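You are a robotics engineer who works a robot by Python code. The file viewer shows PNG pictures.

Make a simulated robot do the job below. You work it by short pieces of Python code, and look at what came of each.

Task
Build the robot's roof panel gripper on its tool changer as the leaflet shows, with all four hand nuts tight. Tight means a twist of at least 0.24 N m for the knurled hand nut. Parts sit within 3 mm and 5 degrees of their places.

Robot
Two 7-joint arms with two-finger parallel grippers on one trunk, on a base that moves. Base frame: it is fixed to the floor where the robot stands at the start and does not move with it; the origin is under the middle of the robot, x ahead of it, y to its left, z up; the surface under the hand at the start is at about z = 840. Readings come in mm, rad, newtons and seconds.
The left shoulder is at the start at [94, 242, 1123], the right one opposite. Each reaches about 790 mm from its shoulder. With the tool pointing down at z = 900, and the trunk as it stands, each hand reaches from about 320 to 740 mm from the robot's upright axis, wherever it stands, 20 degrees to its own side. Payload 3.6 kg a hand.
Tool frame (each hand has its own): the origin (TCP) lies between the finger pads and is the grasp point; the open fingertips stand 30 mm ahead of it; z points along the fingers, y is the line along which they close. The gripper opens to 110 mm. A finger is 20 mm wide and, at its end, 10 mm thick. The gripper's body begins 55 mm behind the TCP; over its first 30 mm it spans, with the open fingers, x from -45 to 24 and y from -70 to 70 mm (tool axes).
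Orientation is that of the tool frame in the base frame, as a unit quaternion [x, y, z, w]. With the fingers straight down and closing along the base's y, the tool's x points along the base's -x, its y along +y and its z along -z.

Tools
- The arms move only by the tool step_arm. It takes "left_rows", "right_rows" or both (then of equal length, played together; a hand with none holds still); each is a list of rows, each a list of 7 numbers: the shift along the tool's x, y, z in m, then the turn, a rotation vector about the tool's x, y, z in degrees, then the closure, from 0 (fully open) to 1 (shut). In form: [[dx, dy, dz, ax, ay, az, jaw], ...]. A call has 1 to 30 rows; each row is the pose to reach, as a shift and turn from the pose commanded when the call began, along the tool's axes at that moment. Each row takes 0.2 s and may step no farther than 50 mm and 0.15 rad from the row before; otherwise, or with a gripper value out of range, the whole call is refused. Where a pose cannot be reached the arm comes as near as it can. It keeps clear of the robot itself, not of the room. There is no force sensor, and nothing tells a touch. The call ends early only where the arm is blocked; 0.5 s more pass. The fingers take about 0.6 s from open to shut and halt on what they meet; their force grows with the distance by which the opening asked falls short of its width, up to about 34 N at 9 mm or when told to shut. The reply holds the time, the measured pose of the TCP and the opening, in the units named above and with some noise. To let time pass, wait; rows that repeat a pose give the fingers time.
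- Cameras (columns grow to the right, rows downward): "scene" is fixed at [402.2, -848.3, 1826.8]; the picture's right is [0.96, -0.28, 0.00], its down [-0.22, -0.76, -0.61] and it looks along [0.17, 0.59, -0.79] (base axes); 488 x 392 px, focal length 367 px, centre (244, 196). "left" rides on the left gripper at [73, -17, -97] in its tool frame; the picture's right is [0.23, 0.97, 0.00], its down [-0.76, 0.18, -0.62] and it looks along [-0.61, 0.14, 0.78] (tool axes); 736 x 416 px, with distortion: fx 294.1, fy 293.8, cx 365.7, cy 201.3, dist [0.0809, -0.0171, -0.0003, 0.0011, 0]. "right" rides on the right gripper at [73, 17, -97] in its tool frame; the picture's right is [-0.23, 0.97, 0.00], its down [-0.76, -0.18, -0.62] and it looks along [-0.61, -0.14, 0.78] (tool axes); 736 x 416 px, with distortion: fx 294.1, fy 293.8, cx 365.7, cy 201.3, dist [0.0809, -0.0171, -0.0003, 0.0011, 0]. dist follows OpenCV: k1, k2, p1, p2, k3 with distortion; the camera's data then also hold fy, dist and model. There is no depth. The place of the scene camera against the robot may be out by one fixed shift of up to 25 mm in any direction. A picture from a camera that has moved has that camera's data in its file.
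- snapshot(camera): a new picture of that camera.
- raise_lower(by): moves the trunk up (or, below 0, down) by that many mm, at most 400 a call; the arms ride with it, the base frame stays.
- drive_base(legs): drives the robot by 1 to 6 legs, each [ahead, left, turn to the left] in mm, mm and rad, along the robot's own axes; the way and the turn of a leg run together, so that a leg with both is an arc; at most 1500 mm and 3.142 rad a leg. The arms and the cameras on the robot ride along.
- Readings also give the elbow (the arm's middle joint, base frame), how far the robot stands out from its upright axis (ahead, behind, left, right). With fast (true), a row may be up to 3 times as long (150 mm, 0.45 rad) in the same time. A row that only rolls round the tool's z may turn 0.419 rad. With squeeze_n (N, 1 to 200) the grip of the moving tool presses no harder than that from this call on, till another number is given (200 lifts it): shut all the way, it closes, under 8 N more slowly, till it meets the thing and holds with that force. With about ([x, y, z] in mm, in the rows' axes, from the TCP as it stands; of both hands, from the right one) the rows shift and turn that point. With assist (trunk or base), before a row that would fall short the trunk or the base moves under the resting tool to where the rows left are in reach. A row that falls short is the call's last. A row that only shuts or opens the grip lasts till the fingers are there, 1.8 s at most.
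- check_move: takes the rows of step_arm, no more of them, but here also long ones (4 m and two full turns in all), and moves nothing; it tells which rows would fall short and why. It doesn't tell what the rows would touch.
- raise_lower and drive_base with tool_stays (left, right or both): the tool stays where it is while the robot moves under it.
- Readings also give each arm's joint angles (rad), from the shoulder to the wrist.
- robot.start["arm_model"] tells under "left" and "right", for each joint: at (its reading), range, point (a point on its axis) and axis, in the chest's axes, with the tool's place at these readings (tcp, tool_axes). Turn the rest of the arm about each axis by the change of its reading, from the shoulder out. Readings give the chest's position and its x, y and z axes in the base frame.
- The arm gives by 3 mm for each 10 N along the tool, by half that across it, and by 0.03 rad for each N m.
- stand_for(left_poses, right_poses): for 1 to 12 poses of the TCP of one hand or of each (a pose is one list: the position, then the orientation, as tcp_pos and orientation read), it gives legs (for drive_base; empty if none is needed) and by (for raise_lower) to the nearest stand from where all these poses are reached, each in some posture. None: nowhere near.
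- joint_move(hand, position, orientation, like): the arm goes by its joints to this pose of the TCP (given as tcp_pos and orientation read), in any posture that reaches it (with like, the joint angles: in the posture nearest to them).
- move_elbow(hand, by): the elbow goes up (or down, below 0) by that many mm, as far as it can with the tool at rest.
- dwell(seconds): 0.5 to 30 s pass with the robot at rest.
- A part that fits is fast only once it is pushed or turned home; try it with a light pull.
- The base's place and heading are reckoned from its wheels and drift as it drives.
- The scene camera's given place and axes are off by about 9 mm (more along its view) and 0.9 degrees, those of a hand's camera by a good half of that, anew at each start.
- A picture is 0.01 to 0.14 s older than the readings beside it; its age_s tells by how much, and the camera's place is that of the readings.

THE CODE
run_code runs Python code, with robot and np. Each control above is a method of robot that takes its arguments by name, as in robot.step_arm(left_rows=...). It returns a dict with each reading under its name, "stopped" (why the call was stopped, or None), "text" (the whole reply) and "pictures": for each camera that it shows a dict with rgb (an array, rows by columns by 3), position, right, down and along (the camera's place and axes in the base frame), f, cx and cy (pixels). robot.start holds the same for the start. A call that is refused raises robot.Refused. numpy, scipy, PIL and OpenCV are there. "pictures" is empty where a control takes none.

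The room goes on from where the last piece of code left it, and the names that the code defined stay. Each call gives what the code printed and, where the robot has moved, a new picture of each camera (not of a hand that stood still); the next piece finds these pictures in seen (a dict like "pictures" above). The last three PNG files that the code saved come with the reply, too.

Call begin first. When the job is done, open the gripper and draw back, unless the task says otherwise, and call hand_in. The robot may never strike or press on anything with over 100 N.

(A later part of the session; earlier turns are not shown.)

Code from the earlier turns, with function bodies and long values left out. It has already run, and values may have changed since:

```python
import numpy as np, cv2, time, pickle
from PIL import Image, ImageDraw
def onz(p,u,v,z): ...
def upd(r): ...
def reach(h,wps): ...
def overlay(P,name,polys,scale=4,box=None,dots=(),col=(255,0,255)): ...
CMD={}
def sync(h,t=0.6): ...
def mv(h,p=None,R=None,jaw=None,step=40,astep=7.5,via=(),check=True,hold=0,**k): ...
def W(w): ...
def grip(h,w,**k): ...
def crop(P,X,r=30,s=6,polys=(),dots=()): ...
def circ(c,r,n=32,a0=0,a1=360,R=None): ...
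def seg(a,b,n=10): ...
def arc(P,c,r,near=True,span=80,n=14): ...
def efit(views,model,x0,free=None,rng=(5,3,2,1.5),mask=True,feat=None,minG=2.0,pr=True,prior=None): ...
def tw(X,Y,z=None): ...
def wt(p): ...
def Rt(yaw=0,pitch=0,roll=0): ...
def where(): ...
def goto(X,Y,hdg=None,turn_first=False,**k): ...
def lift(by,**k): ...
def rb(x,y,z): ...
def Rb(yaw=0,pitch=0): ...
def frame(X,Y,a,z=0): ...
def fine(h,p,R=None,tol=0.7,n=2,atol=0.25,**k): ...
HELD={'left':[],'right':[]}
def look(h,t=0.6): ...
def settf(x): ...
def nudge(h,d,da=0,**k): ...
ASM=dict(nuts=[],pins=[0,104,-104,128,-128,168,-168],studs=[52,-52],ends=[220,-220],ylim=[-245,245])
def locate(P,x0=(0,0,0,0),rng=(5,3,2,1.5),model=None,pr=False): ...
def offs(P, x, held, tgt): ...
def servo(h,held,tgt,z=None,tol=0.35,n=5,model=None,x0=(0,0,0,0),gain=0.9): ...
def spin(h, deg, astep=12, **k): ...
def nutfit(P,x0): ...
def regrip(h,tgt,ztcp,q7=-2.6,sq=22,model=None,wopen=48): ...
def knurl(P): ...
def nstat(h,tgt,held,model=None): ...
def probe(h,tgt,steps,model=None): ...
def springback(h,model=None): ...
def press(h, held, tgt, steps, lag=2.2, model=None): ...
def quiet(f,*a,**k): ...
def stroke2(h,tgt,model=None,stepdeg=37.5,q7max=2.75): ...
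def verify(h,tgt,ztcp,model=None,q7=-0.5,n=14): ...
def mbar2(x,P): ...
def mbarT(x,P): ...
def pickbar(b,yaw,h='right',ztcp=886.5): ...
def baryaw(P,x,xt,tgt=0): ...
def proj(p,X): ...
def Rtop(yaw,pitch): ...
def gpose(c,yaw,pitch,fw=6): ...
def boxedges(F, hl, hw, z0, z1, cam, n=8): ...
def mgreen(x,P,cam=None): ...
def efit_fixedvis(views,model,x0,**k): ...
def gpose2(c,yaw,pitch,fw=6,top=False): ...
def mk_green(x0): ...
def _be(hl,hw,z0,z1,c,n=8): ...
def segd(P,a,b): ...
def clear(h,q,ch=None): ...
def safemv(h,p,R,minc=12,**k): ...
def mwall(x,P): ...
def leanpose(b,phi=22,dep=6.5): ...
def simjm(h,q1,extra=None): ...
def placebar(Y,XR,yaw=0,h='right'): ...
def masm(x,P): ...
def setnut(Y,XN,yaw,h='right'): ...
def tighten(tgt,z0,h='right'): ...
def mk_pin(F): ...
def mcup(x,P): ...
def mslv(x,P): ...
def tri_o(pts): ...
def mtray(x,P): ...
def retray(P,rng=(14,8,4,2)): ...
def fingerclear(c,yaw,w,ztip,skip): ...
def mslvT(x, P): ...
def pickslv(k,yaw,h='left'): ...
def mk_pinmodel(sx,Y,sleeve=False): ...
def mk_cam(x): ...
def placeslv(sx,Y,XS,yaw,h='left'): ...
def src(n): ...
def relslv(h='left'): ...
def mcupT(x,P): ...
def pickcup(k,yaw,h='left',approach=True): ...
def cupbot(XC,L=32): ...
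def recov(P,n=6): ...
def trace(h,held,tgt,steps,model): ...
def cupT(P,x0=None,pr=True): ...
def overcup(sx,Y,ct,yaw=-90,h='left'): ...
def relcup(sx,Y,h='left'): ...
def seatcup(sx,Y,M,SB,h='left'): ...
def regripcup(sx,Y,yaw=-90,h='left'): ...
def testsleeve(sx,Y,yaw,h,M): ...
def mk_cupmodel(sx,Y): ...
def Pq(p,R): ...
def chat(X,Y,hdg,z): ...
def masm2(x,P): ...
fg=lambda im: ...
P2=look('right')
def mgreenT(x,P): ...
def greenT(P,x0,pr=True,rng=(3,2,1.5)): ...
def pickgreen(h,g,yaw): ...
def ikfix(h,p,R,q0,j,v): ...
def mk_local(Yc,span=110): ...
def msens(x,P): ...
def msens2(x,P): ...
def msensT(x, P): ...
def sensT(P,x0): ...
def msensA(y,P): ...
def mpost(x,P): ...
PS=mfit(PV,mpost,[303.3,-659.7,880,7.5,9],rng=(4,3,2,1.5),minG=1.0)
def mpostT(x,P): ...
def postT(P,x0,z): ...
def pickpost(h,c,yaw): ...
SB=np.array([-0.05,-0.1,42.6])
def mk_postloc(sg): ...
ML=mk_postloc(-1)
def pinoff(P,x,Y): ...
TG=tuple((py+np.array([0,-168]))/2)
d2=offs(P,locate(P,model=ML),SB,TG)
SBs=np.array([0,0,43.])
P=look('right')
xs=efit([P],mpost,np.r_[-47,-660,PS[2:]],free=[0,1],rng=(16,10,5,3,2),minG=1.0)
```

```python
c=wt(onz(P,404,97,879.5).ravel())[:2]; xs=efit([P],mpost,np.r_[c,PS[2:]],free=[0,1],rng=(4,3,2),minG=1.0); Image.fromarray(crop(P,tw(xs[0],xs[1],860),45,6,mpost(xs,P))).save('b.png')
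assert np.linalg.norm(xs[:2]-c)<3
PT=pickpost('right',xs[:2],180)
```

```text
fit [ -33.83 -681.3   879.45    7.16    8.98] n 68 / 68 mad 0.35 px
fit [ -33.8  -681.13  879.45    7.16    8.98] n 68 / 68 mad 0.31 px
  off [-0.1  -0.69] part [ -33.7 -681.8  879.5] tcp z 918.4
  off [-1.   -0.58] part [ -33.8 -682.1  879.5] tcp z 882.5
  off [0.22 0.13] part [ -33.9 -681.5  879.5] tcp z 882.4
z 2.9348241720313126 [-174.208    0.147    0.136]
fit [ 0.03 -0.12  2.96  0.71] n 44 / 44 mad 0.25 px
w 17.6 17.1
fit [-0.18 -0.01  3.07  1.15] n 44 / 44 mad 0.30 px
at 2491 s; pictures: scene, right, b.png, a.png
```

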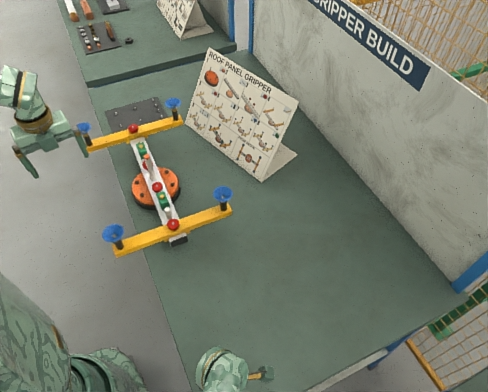

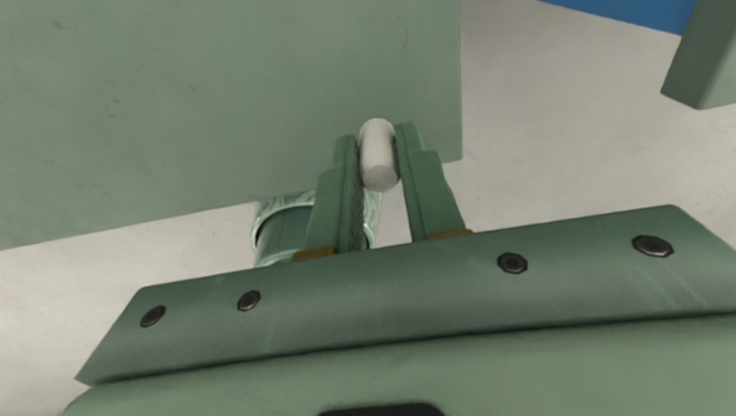

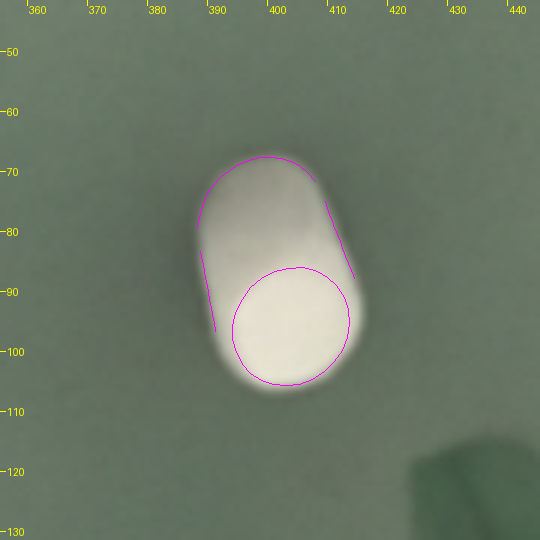

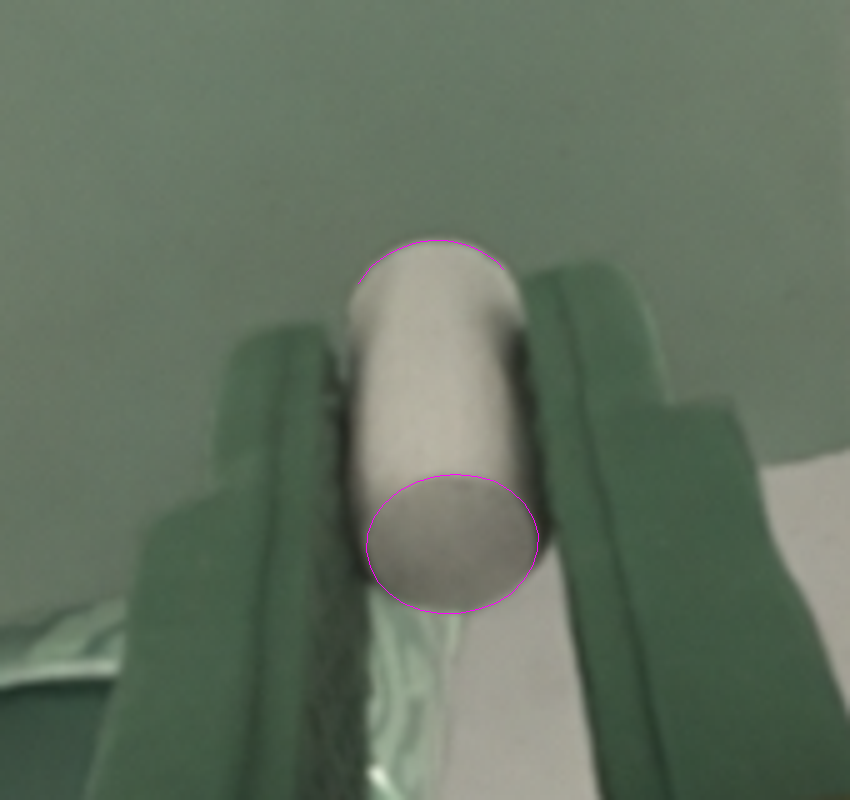

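```python
SB=np.array([0.35,-0.05,42.5]); sync('right'); mv('right',tw(-50,-675,1140),Rt(200),step=35)
P=look('left'); P['occ']=[]
def mcups(x,P):
    F=frame(x[0],x[1],x[2],x[3]); return [F(circ([a,-220,1000.2],28.1,30)) for a in(155,-155)]+[F(circ([0,-52,925.8],16.8,30))]
x=efit([P],mcups,[0,0,0,0],free=[0,1],rng=(25,15,8),feat=lambda im:im[...,2]-im[...,0]); x=locate(P,x,rng=(6,4,3,2),model=masm2,pr=True); overlay(P,'b.png',masm2(x,P),2)
assert np.hypot(x[0],x[1])<35 and abs(x[2])<3
settf(x); sync('right'); where()
```

```text
fit [ 1.2  -3.26  0.    0.  ] n 79 / 90 mad 0.57 px
fit [ 0.52 -2.93  0.06  0.8 ] n 233 / 610 mad 0.46 px
TF {'o': array([340.774, -37.35 ]), 'a': np.float64(5.938837520102338)}
base T [-489.6 -434.6] hdg 8.7 chest z 1238.6
  left T [-206.2  -92.4 1189.4] ypr [-81.1  -0.3  -0.1] w 109.5 q [ 2.08  1.22 -1.49  2.25  2.85 -2.34  0.38] elbow T [-390.  110. 1293.]
  right T [ -54.4 -675.  1141.2] ypr [-159.9   -0.5   -0. ] w 17.1 q [ 1.83  1.16 -1.42  2.1  -2.17  2.23 -0.03] elbow T [-205. -914. 1262.]
at 2494 s; pictures: scene, right, b.png
```

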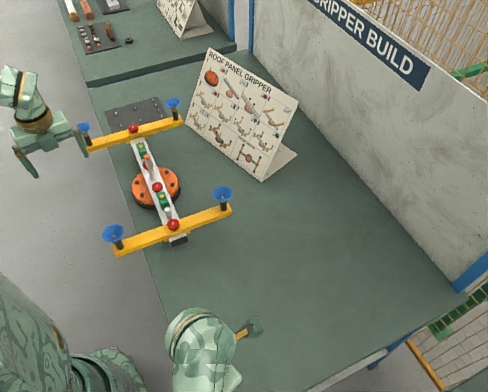

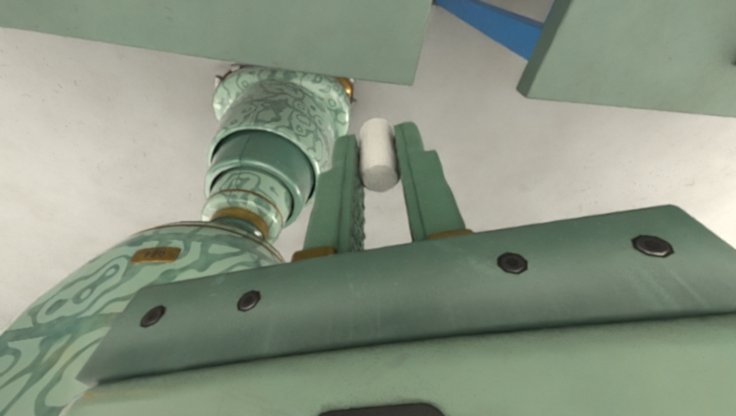

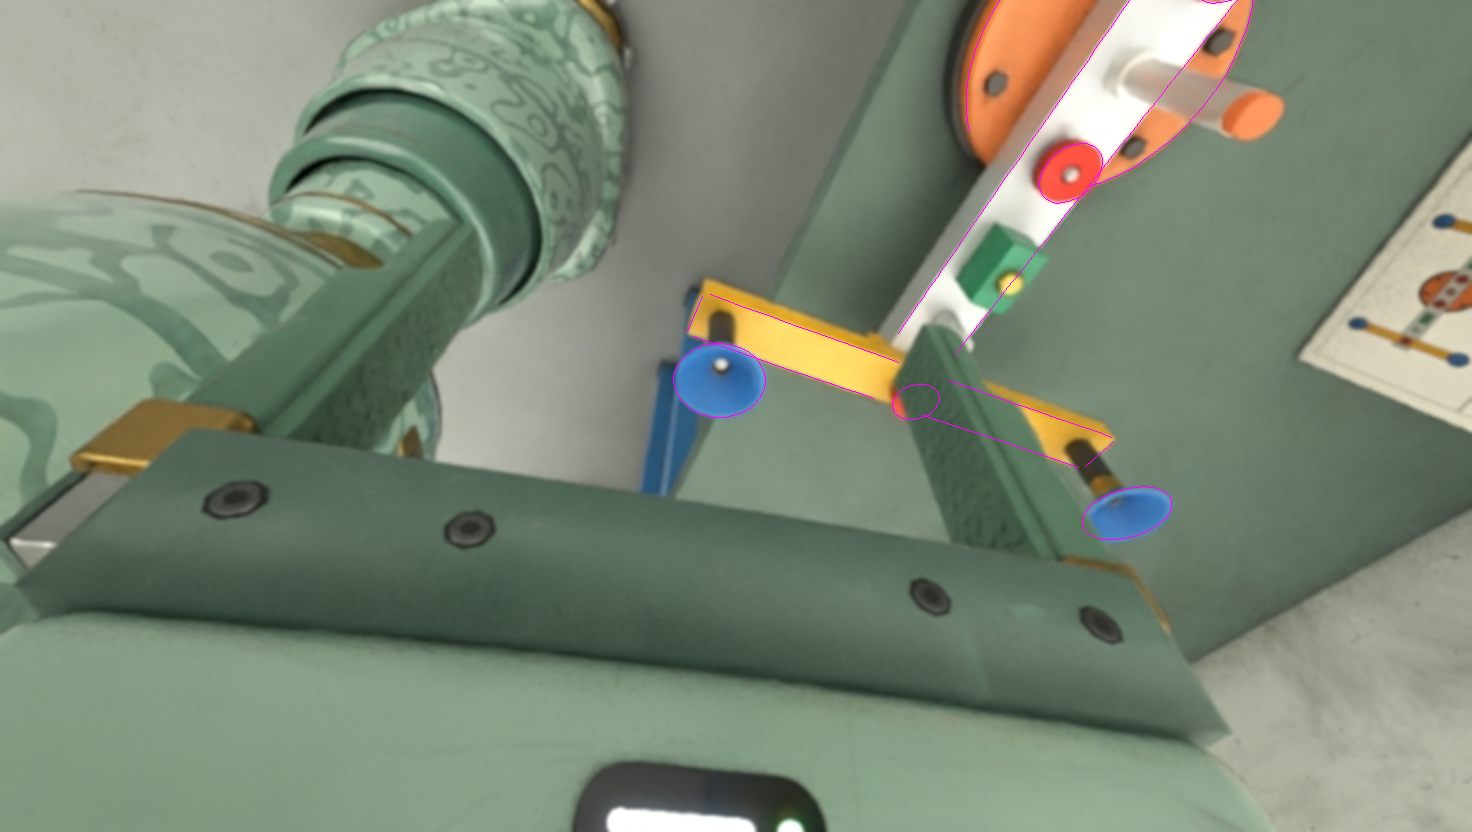

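```python
lift(30); goto(-480,350,9)
mv('right',tw(0,170,1130),Rt(270)); mv('right',tw(0,172,1050),Rt(270),step=25)
ML=mk_postloc(1); P=look('right'); x=locate(P,rng=(18,12,6,3,2),model=masm2,pr=True); overlay(P,'a.png',masm2(x,P),2); postT(P,PT,3.0); where()
```

```text
base T [-475.1  336.2] hdg 7.9 chest z 1269.9
  left T [-184.   669.2 1217.7] ypr [-82.5  -0.3  -0.1] w 109.5 q [ 2.04  1.21 -1.48  2.22  2.83 -2.34  0.37] elbow T [-368.  874. 1320.]
  right T [ -45.3   86.2 1169.6] ypr [-161.2   -0.2    0. ] w 17.1 q [ 1.74  1.14 -1.36  2.07 -2.22  2.26 -0.06] elbow T [-201. -151. 1289.]
fit [ 0.22 -0.34 -0.47  0.84] n 141 / 610 mad 0.31 px
fit [-0.13  0.    3.02  1.01] n 44 / 44 mad 0.40 px
base T [-475.1  336.3] hdg 7.9 chest z 1269.1
  left T [-183.6  669.7 1219.6] ypr [-82.5  -0.3  -0.1] w 109.5 q [ 2.04  1.21 -1.48  2.22  2.83 -2.34  0.37] elbow T [-368.  874. 1320.]
  right T [  -2.1  169.2 1050.1] ypr [-90.3  -0.1  -0.1] w 17.1 q [ 1.58  0.86 -1.57  1.9  -2.22  1.86 -0.98] elbow T [-139.  -87. 1249.]
at 2506 s; pictures: scene, right, left, a.png
```

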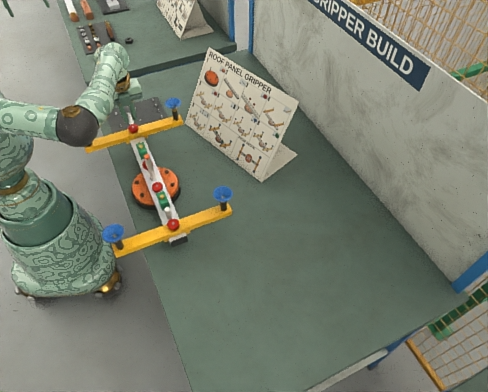

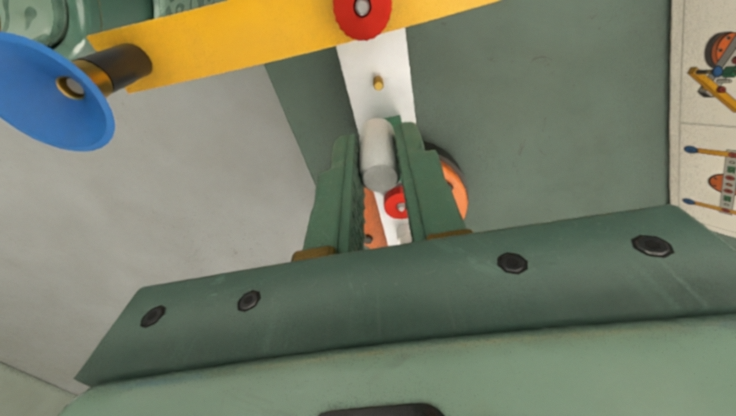

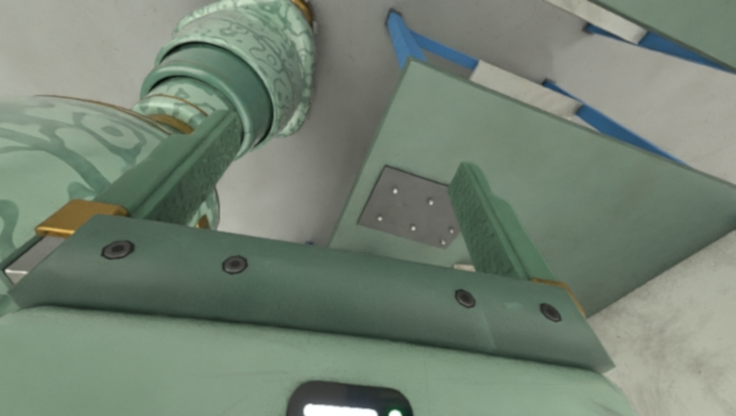

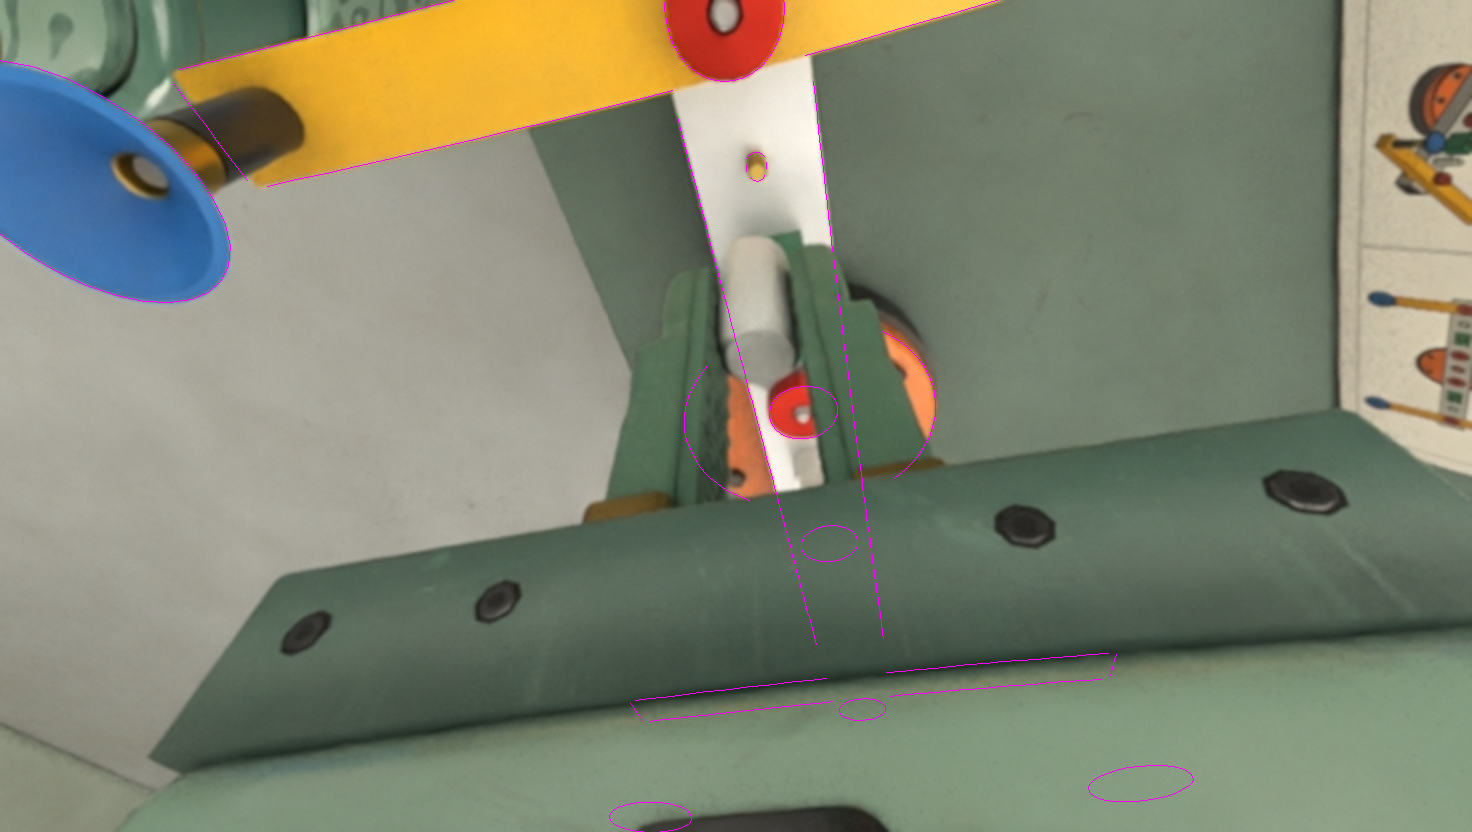

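```python
x=locate(P,x,rng=(3,2,1.5),model=ML,pr=True); py=pinoff(P,x,168); TG=tuple((py+np.array([0,168]))/2)
settf(x); CMD['right']=P['tool']
fine('right',tw(*TG,930+SB[2]),Rt(270),step=15,n=2,tol=1.5)
P,x,d=servo('right',SB,TG,z=925.5,tol=0.5,model=ML,n=7,gain=0.6); locate(P,model=ML,pr=True); overlay(P,'b.png',ML(x,P),2)
assert np.hypot(*d[:2])<0.95
z0=d[2]-(CMD['right'][0][2]-SB[2]); print('offset',z0)
P,d,L=press('right',SB,TG,[1.5,1.5,2,2,2,2,2,1.5,1.5,1.5,1.5,1.5,1.5],lag=3.2,model=ML); overlay(P,'a.png',[],3,(230,0,530,260)); print('cmd',CMD['right'][0][2]-SB[2]); where()
```

```text
fit [ 0.   -0.65 -0.56  0.03] n 147 / 336 mad 0.22 px
fit [ -0.11 168.12] n 30 / 30 mad 0.22 px
TF {'o': array([340.844, -37.992]), 'a': np.float64(5.381435190608417)}
  off [  0.43  -0.36 931.12] asm [ 0.17 -0.13 -0.02 -0.84]
  off [ -0.96  -0.91 926.05] asm [ 0.2   0.51 -0.08 -0.9 ]
  off [ -0.04  -0.74 926.26] asm [ 1.07 -0.41 -0.02 -1.34]
  off [  0.24   0.6  926.51] asm [-0.57 -0.34  0.01 -1.08]
  off [ -0.62  -0.37 925.59] asm [-0.22  0.1  -0.02 -0.29]
  off [ -0.21  -0.21 925.1 ] asm [-0.28  0.11 -0.03 -0.19]
fit [-0.28  0.11 -0.03 -0.19] n 132 / 336 mad 0.42 px
offset 1.7283122459897413
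  at [ -0.79  -0.66 923.09] behind -0.5 tilt [-0.26 -0.2   0.19] asm [-0.3 -0.1 -0.1 -0.8]
  at [  0.34  -0.55 921.58] behind -0.0 tilt [-0.12 -0.17  0.25] asm [ 1.   0.6 -0.  -0.7]
  at [  0.73  -0.35 920.33] behind 0.7 tilt [-0.16 -0.14  0.28] asm [ 0.1 -0.4 -0.  -1.2]
  at [  0.51  -0.12 918.55] behind 1.0 tilt [-0.21 -0.06  0.28] asm [ 0.4  0.7 -0.  -0. ]
  at [  0.22  -0.56 916.53] behind 0.9 tilt [-0.02 -0.12  0.28] asm [-0.2  0.7 -0.  -1.1]
  at [  0.23  -0.5  915.25] behind 0.9 tilt [ 0.01 -0.25  0.26] asm [ 0.1  0.  -0.1 -1.4]
  at [  0.22  -0.52 912.57] behind 0.0 tilt [ 0.03 -0.24  0.29] asm [-0.   0.3 -0.  -0.5]
  at [ -0.11  -0.48 911.19] behind 0.2 tilt [ 0.01 -0.29  0.22] asm [-0.8  0.3 -0.  -1.5]
  at [  0.16  -0.17 910.71] behind 1.1 tilt [-0.25 -0.13  0.24] asm [-0.   0.5 -0.1 -1.3]
  at [  0.19  -0.16 910.72] behind 2.6 tilt [-0.28 -0.13  0.23] asm [-0.   0.5 -0.1 -1.3]
  at [  0.33  -0.13 910.75] behind 4.1 tilt [-0.23 -0.06  0.24] asm [-0.1  0.5 -0.1 -1.4]
cmd 904.3676515861391
base T [-478.4  332.3] hdg 8.4 chest z 1269.6
  left T [-193.1  667.4 1219. ] ypr [-81.9  -0.3  -0.1] w 109.5 q [ 2.04  1.21 -1.48  2.22  2.83 -2.34  0.37] elbow T [-376.  871. 1320.]
  right T [  0.2 168.1 951.8] ypr [-89.9   0.2  -0. ] w 17.1 q [ 1.38  0.82 -1.62  1.8  -2.31  1.65 -0.92] elbow T [-140.  -79. 1208.]
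at 2527 s; pictures: scene, right, b.png, a.png
```

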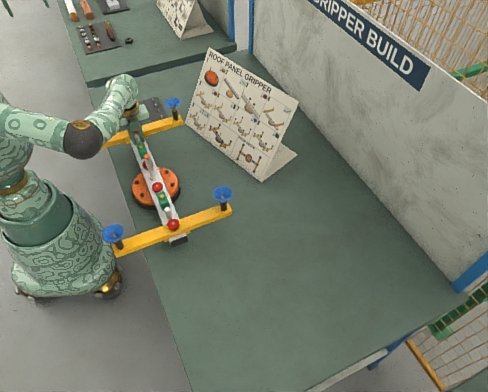

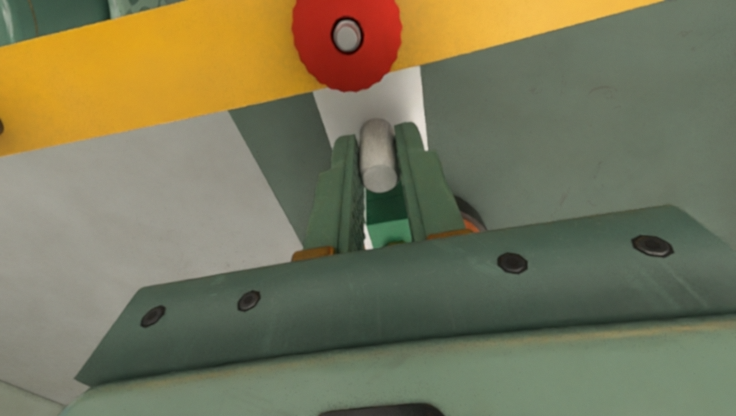

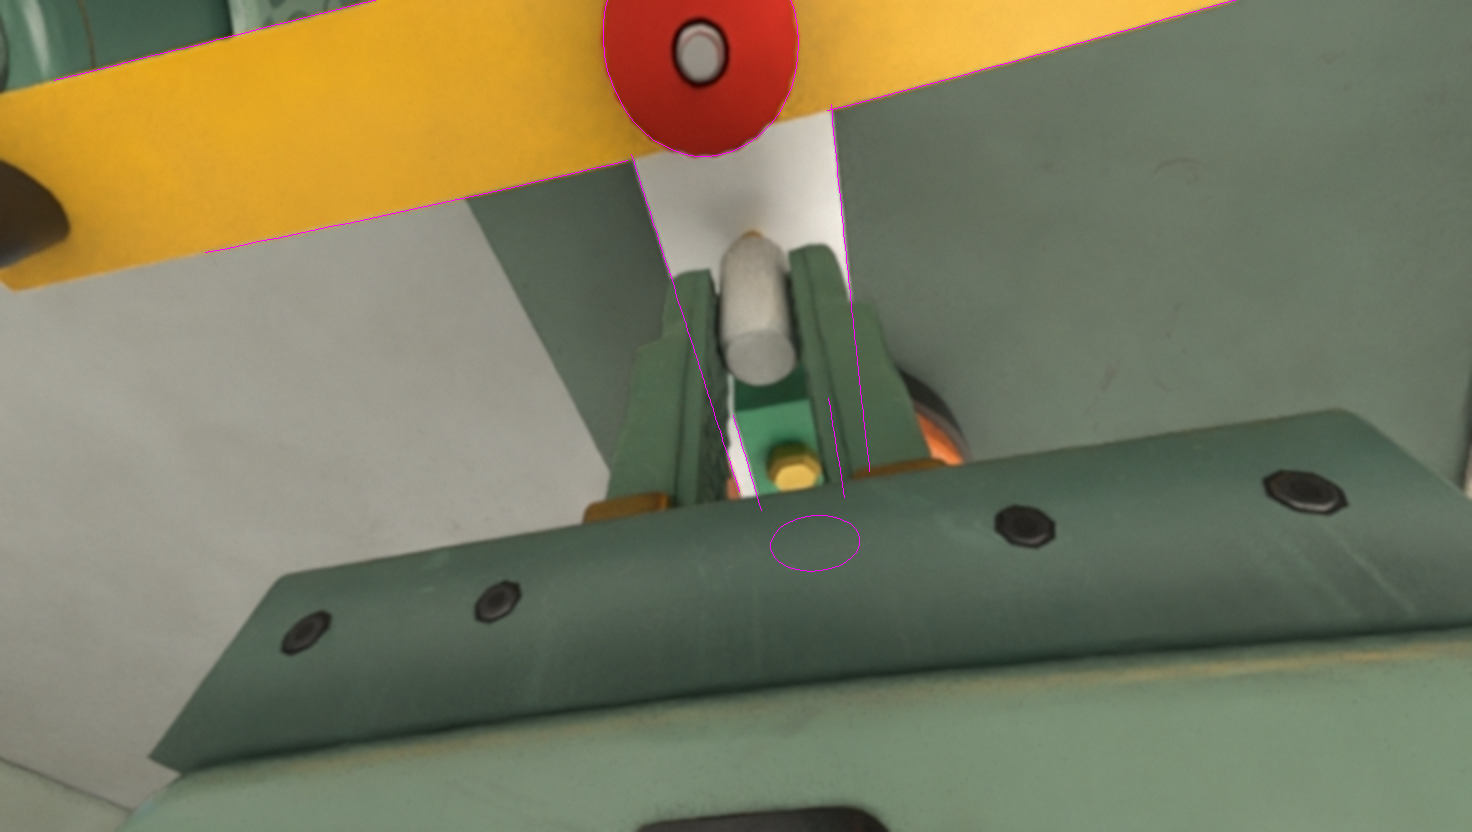

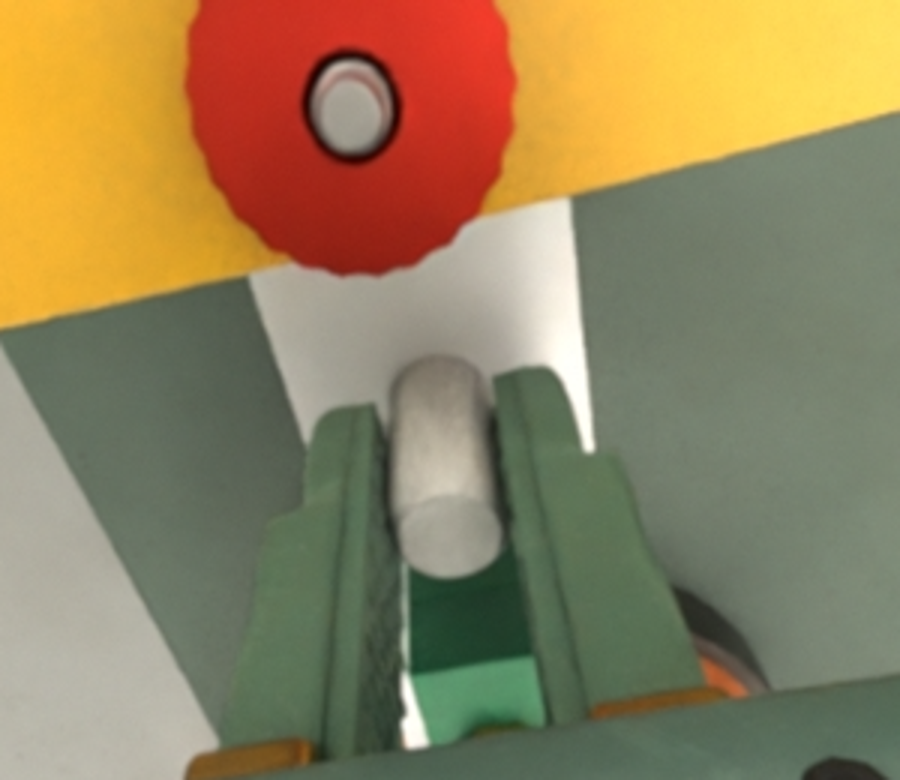

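```python
P=trace('right',SB,TG,[4.5,1.0,1.1],ML); d2=offs(P,locate(P,model=ML),SB,TG); P=trace('right',SB,TG,[-2.1],ML)
assert d2[2]<911.2
grip('right',44); HELD['right']=[]; nudge('right',[0,0,85],step=15); P=sync('right'); P['occ']=[]; ASM['pins']=[]; overlay(P,'a.png',[],2)
mv('right',tw(0,175,1140),Rt(270),jaw=W(110))
```

```text
step 4.5 at [  0.32  -0.16 910.74] cmd z 908.9 w 17.1
  step 1.0 at [  0.3   -0.15 910.71] cmd z 909.9 w 17.1
  step 1.1 at [  0.31  -0.15 910.79] cmd z 911.0 w 17.1
  step -2.1 at [  0.3   -0.15 910.74] cmd z 908.9 w 17.1
at 2535 s; pictures: scene, right, a.png
```

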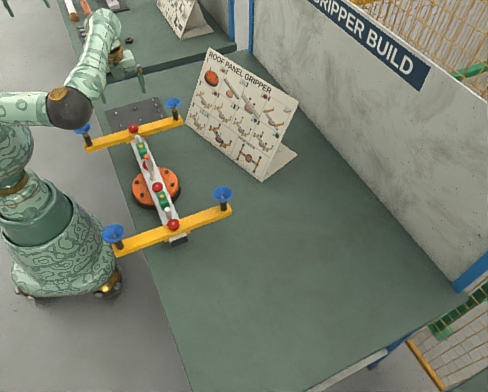

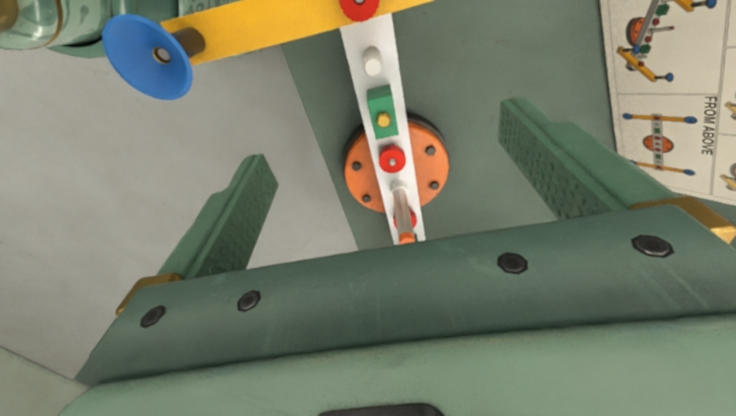

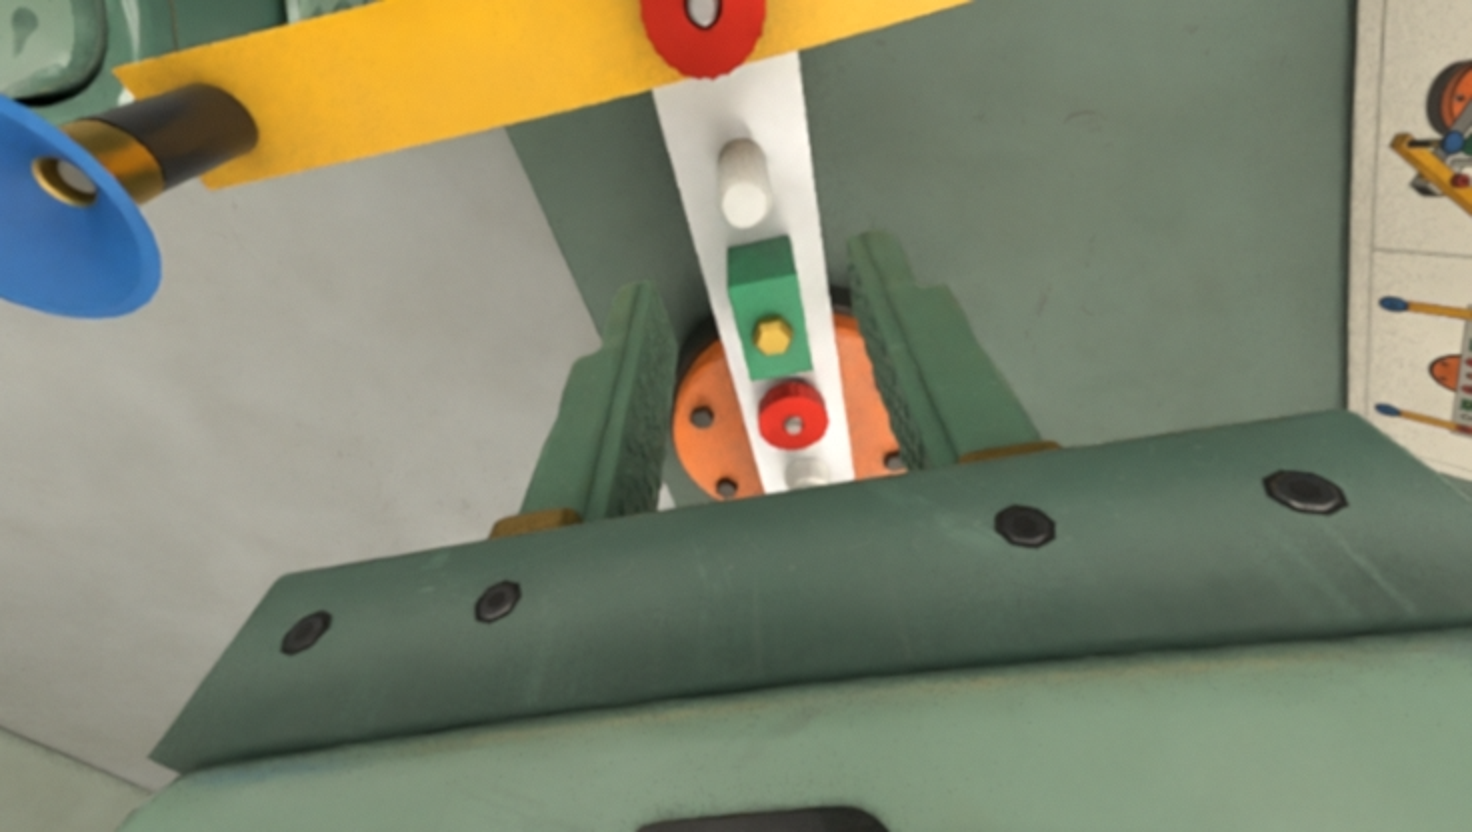

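```python
mv('right',rb(380,-300,1190),Rb(120)); goto(-520,200,5)
mv('right',tw(-150,0,1190),Rt(0+360,0)) if 0 else None
print(reach('right',[(tw(-90,0,1180),Rt(180))]))
mv('right',tw(20,0,1190),Rt(180)); FV=[look('right')]; FV[0]['occ']=[]
x=locate(FV[0],rng=(18,12,6,3,2),model=masm2,pr=True); settf(x); sync('right')
def mall(x,P):
    F=frame(x[0],x[1],x[2],x[3]); o=masm2(x,P)
    for s in(1,-1):
        o+=[F(circ([0,s*168,949.5],7.2,20))]+[F(e+np.array([0,s*116,0])) for e in [seg([a*13,-20,943.4],[a*13,20,943.4],8) for a in(1,-1)]+[seg([-11,a*21.8,943.4],[11,a*21.8,943.4],8) for a in(1,-1)]]
    return o+[F(circ([0,0,1012.7],8.5,20)),arc(P,F([0,0,921.7]),12.2,True,100,16)]
overlay(FV[0],'a.png',mall([0,0,0,x[3]],FV[0]),2); overlay(FV[0],'b.png',[],2); where()
```

```text
base T [-520.2  194.7] hdg 4.4 chest z 1273.0
  left T [-213.   515.9 1218.7] ypr [-85.4  -0.2  -0.1] w 109.5 q [ 2.03  1.21 -1.48  2.23  2.81 -2.33  0.36] elbow T [-385.  732. 1325.]
  right T [-119.1  -70.6 1191.6] ypr [125.1   0.   -0.4] w 110.1 q [ 1.6   1.12 -1.13  2.11 -2.35  2.48  1.09] elbow T [-268. -298. 1278.]
(True, 'every row is in reach')
fit [-1.33 -1.56 -0.13 -0.62] n 324 / 588 mad 0.32 px
TF {'o': array([339.664, -39.665]), 'a': np.float64(5.246829411651035)}
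base T [-519.3  195.1] hdg 4.6 chest z 1273.0
  left T [-212.8  517.2 1218.6] ypr [-85.3  -0.2  -0.1] w 109.5 q [ 2.03  1.21 -1.48  2.23  2.81 -2.33  0.36] elbow T [-386.  733. 1325.]
  right T [  18.8    1.9 1190.2] ypr [-179.9   -0.2    0.2] w 110.1 q [ 1.8   0.7  -1.44  1.49 -2.3   2.26  0.07] elbow T [-179. -198. 1312.]
at 2546 s; pictures: scene, right, left, a.png, b.png
```

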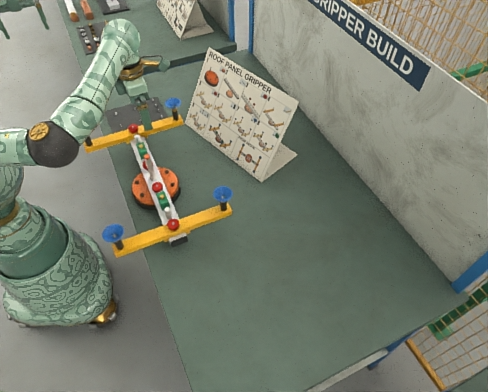

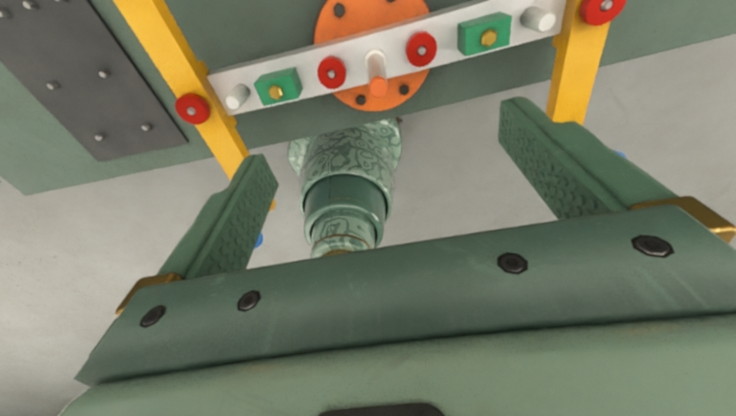

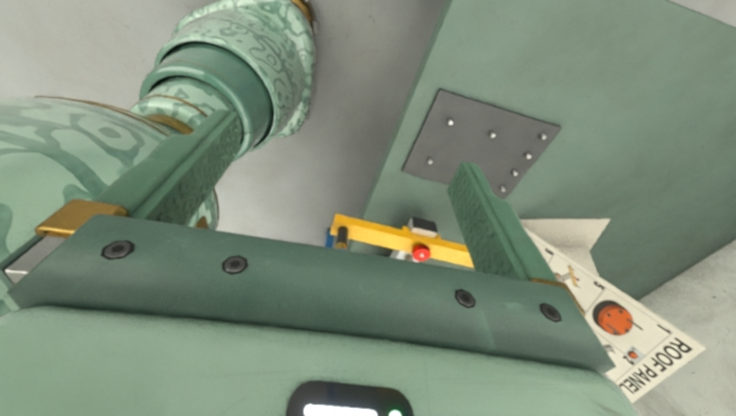

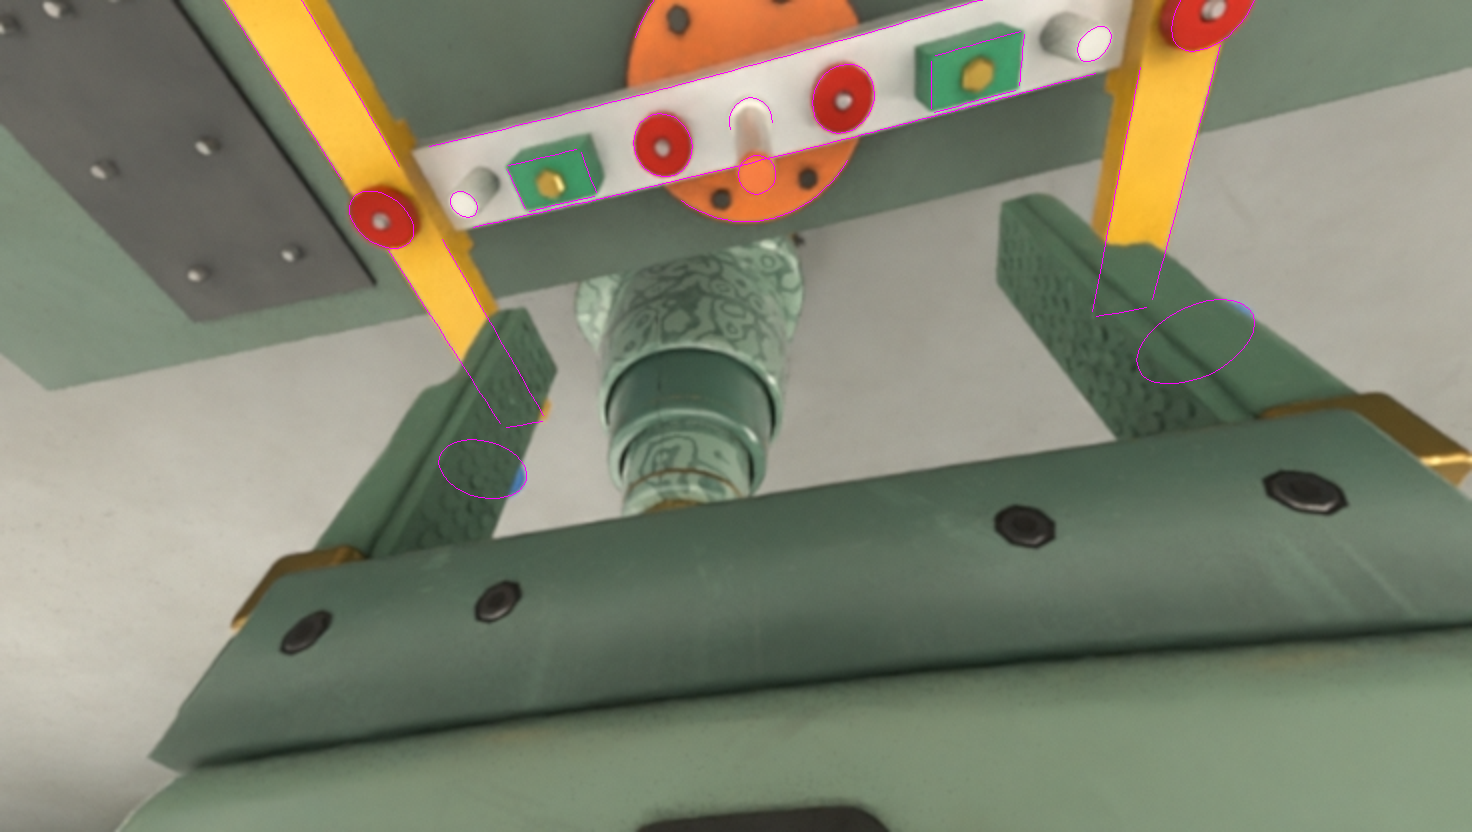

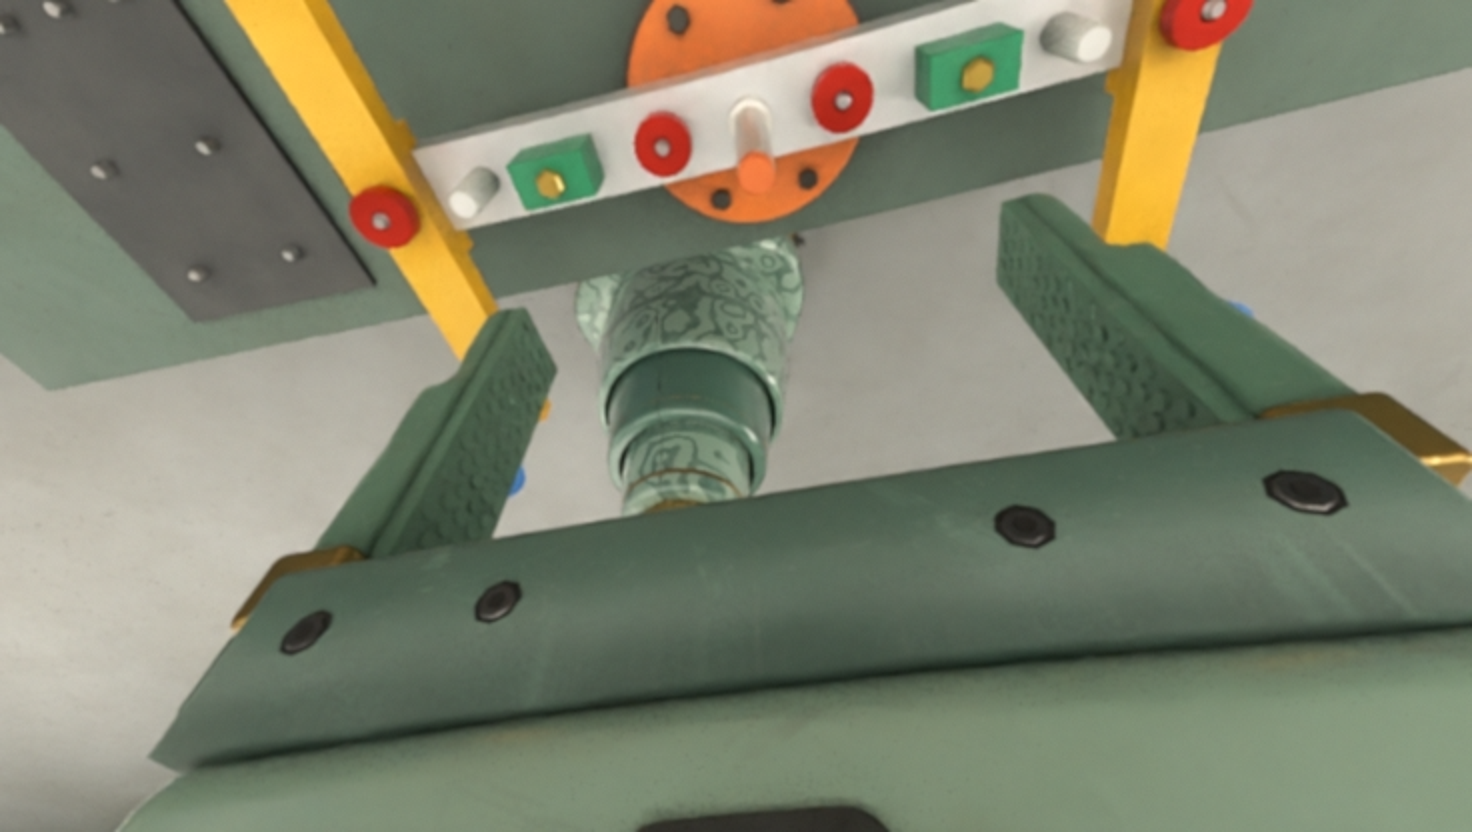

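```python
mv('right',rb(330,-330,1200),Rb(120))
sync('left'); mv('left',tw(-120,330,1200),Rt(-30)); mv('left',tw(-130,60,1170),Rt(5)); P=look('left'); P['occ']=[]
x=locate(P,rng=(8,5,3,2),model=masm2,pr=True); overlay(P,'a.png',mall(x,P),2)
mv('left',tw(150,90,1085),Rt(15,12),step=30); P2=look('left'); overlay(P2,'b.png',[],2); where()
```

```text
fit [0.33 0.19 0.03 0.01] n 390 / 588 mad 0.50 px
Traceback (most recent call last):
  File "code222", line 4, in <module>
    mv('left',tw(150,90,1085),Rt(15,12),step=30); P2=look('left'); overlay(P2,'b.png',[],2); where()
    ~~^^^^^^^^^^^^^^^^^^^^^^^^^^^^^^^^^^^^^^^^^^
Short: left hand would fall short: row 2, 3, 4, 5 (row 2: joint 2 at its end (1 is at the shoulder); short by 24.0 mm and 0.017 rad; no clear posture reaches the last pose from here; it does with the base 200.0 mm ahead and 0.0 to the left; with assist the robot looks for a place from which the rows are in reach)
at 2553 s; pictures: scene, right, left, a.png
```

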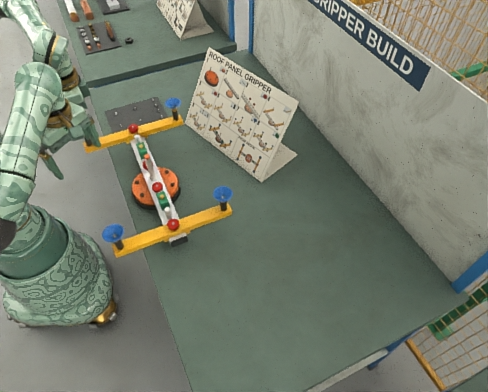

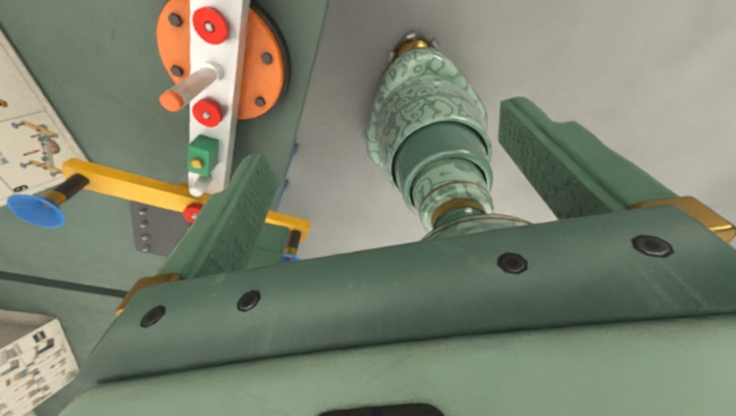

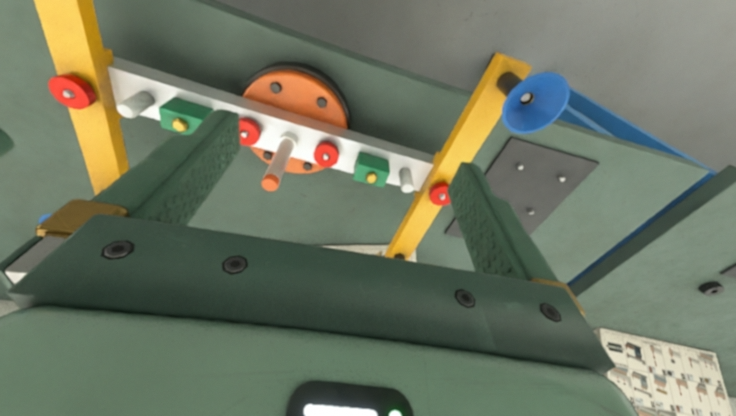

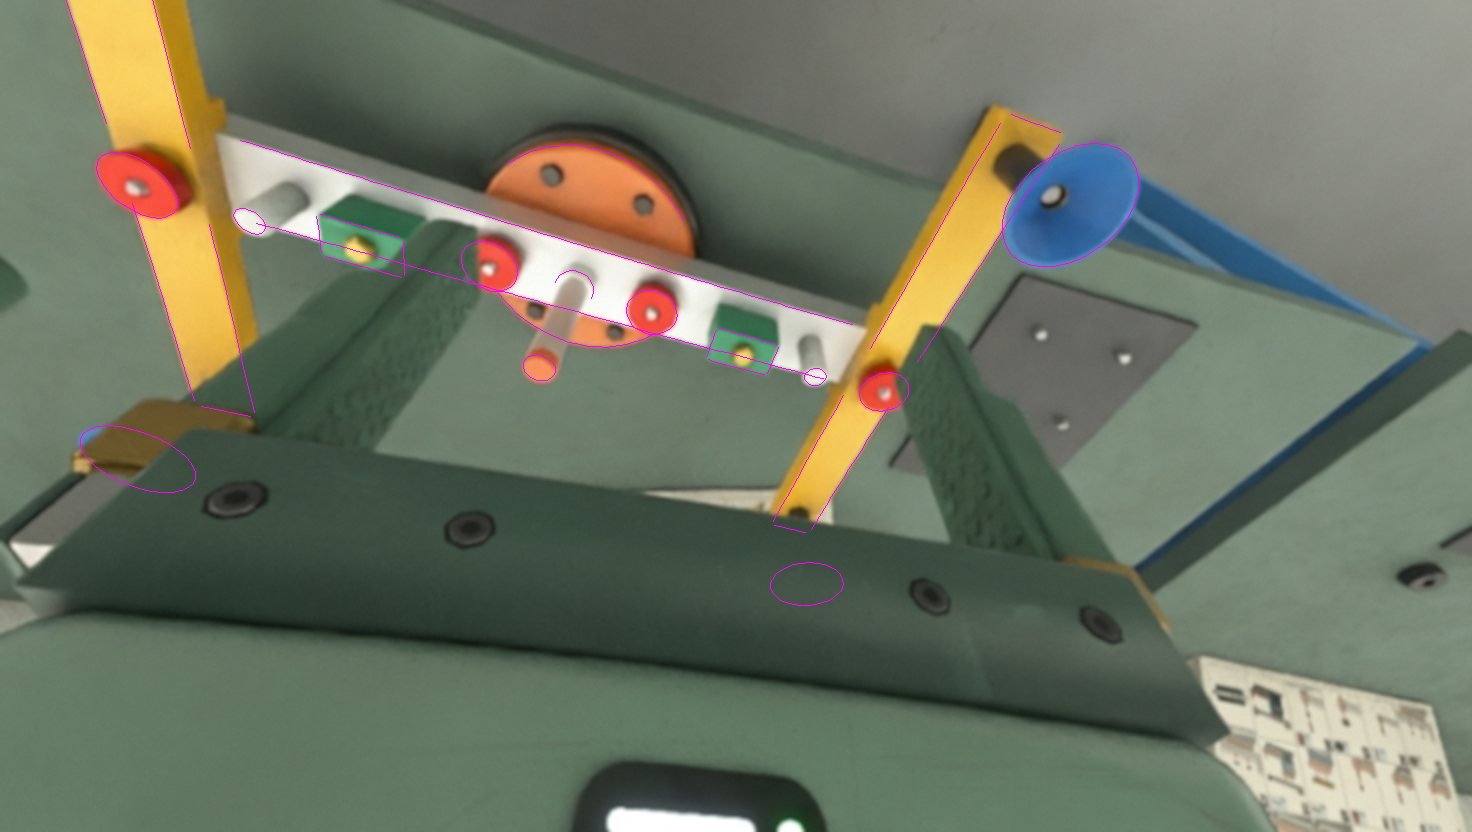

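```python
mv('left',tw(-150,330,1200),Rt(-30)); mv('left',rb(330,300,1210),Rb(-60),jaw=W(110)); goto(-720,200)
upd(robot.dwell(seconds=2.0)); S_=robot.snapshot(camera='scene')['pictures']['scene']['rgb']
Image.fromarray(S_[30:290,50:330]).resize((1120,1040),Image.BICUBIC).save('a.png')
```

```text
base T [-727.4  199.6] hdg 4.9 chest z 1273.2
  left T [-426.1  523.  1209.5] ypr [-55.3  -0.2   0.1] w 109.5 q [ 1.99  1.24 -1.47  2.26  2.77 -2.29  0.86] elbow T [-599.  739. 1320.]
  right T [-372.6 -103.8 1200.3] ypr [124.8   0.1   0. ] w 110.1 q [ 1.64  1.31 -1.11  2.24 -2.25  2.48  1.05] elbow T [-530. -323. 1283.]
at 2562 s; pictures: scene, right, left, a.png
```

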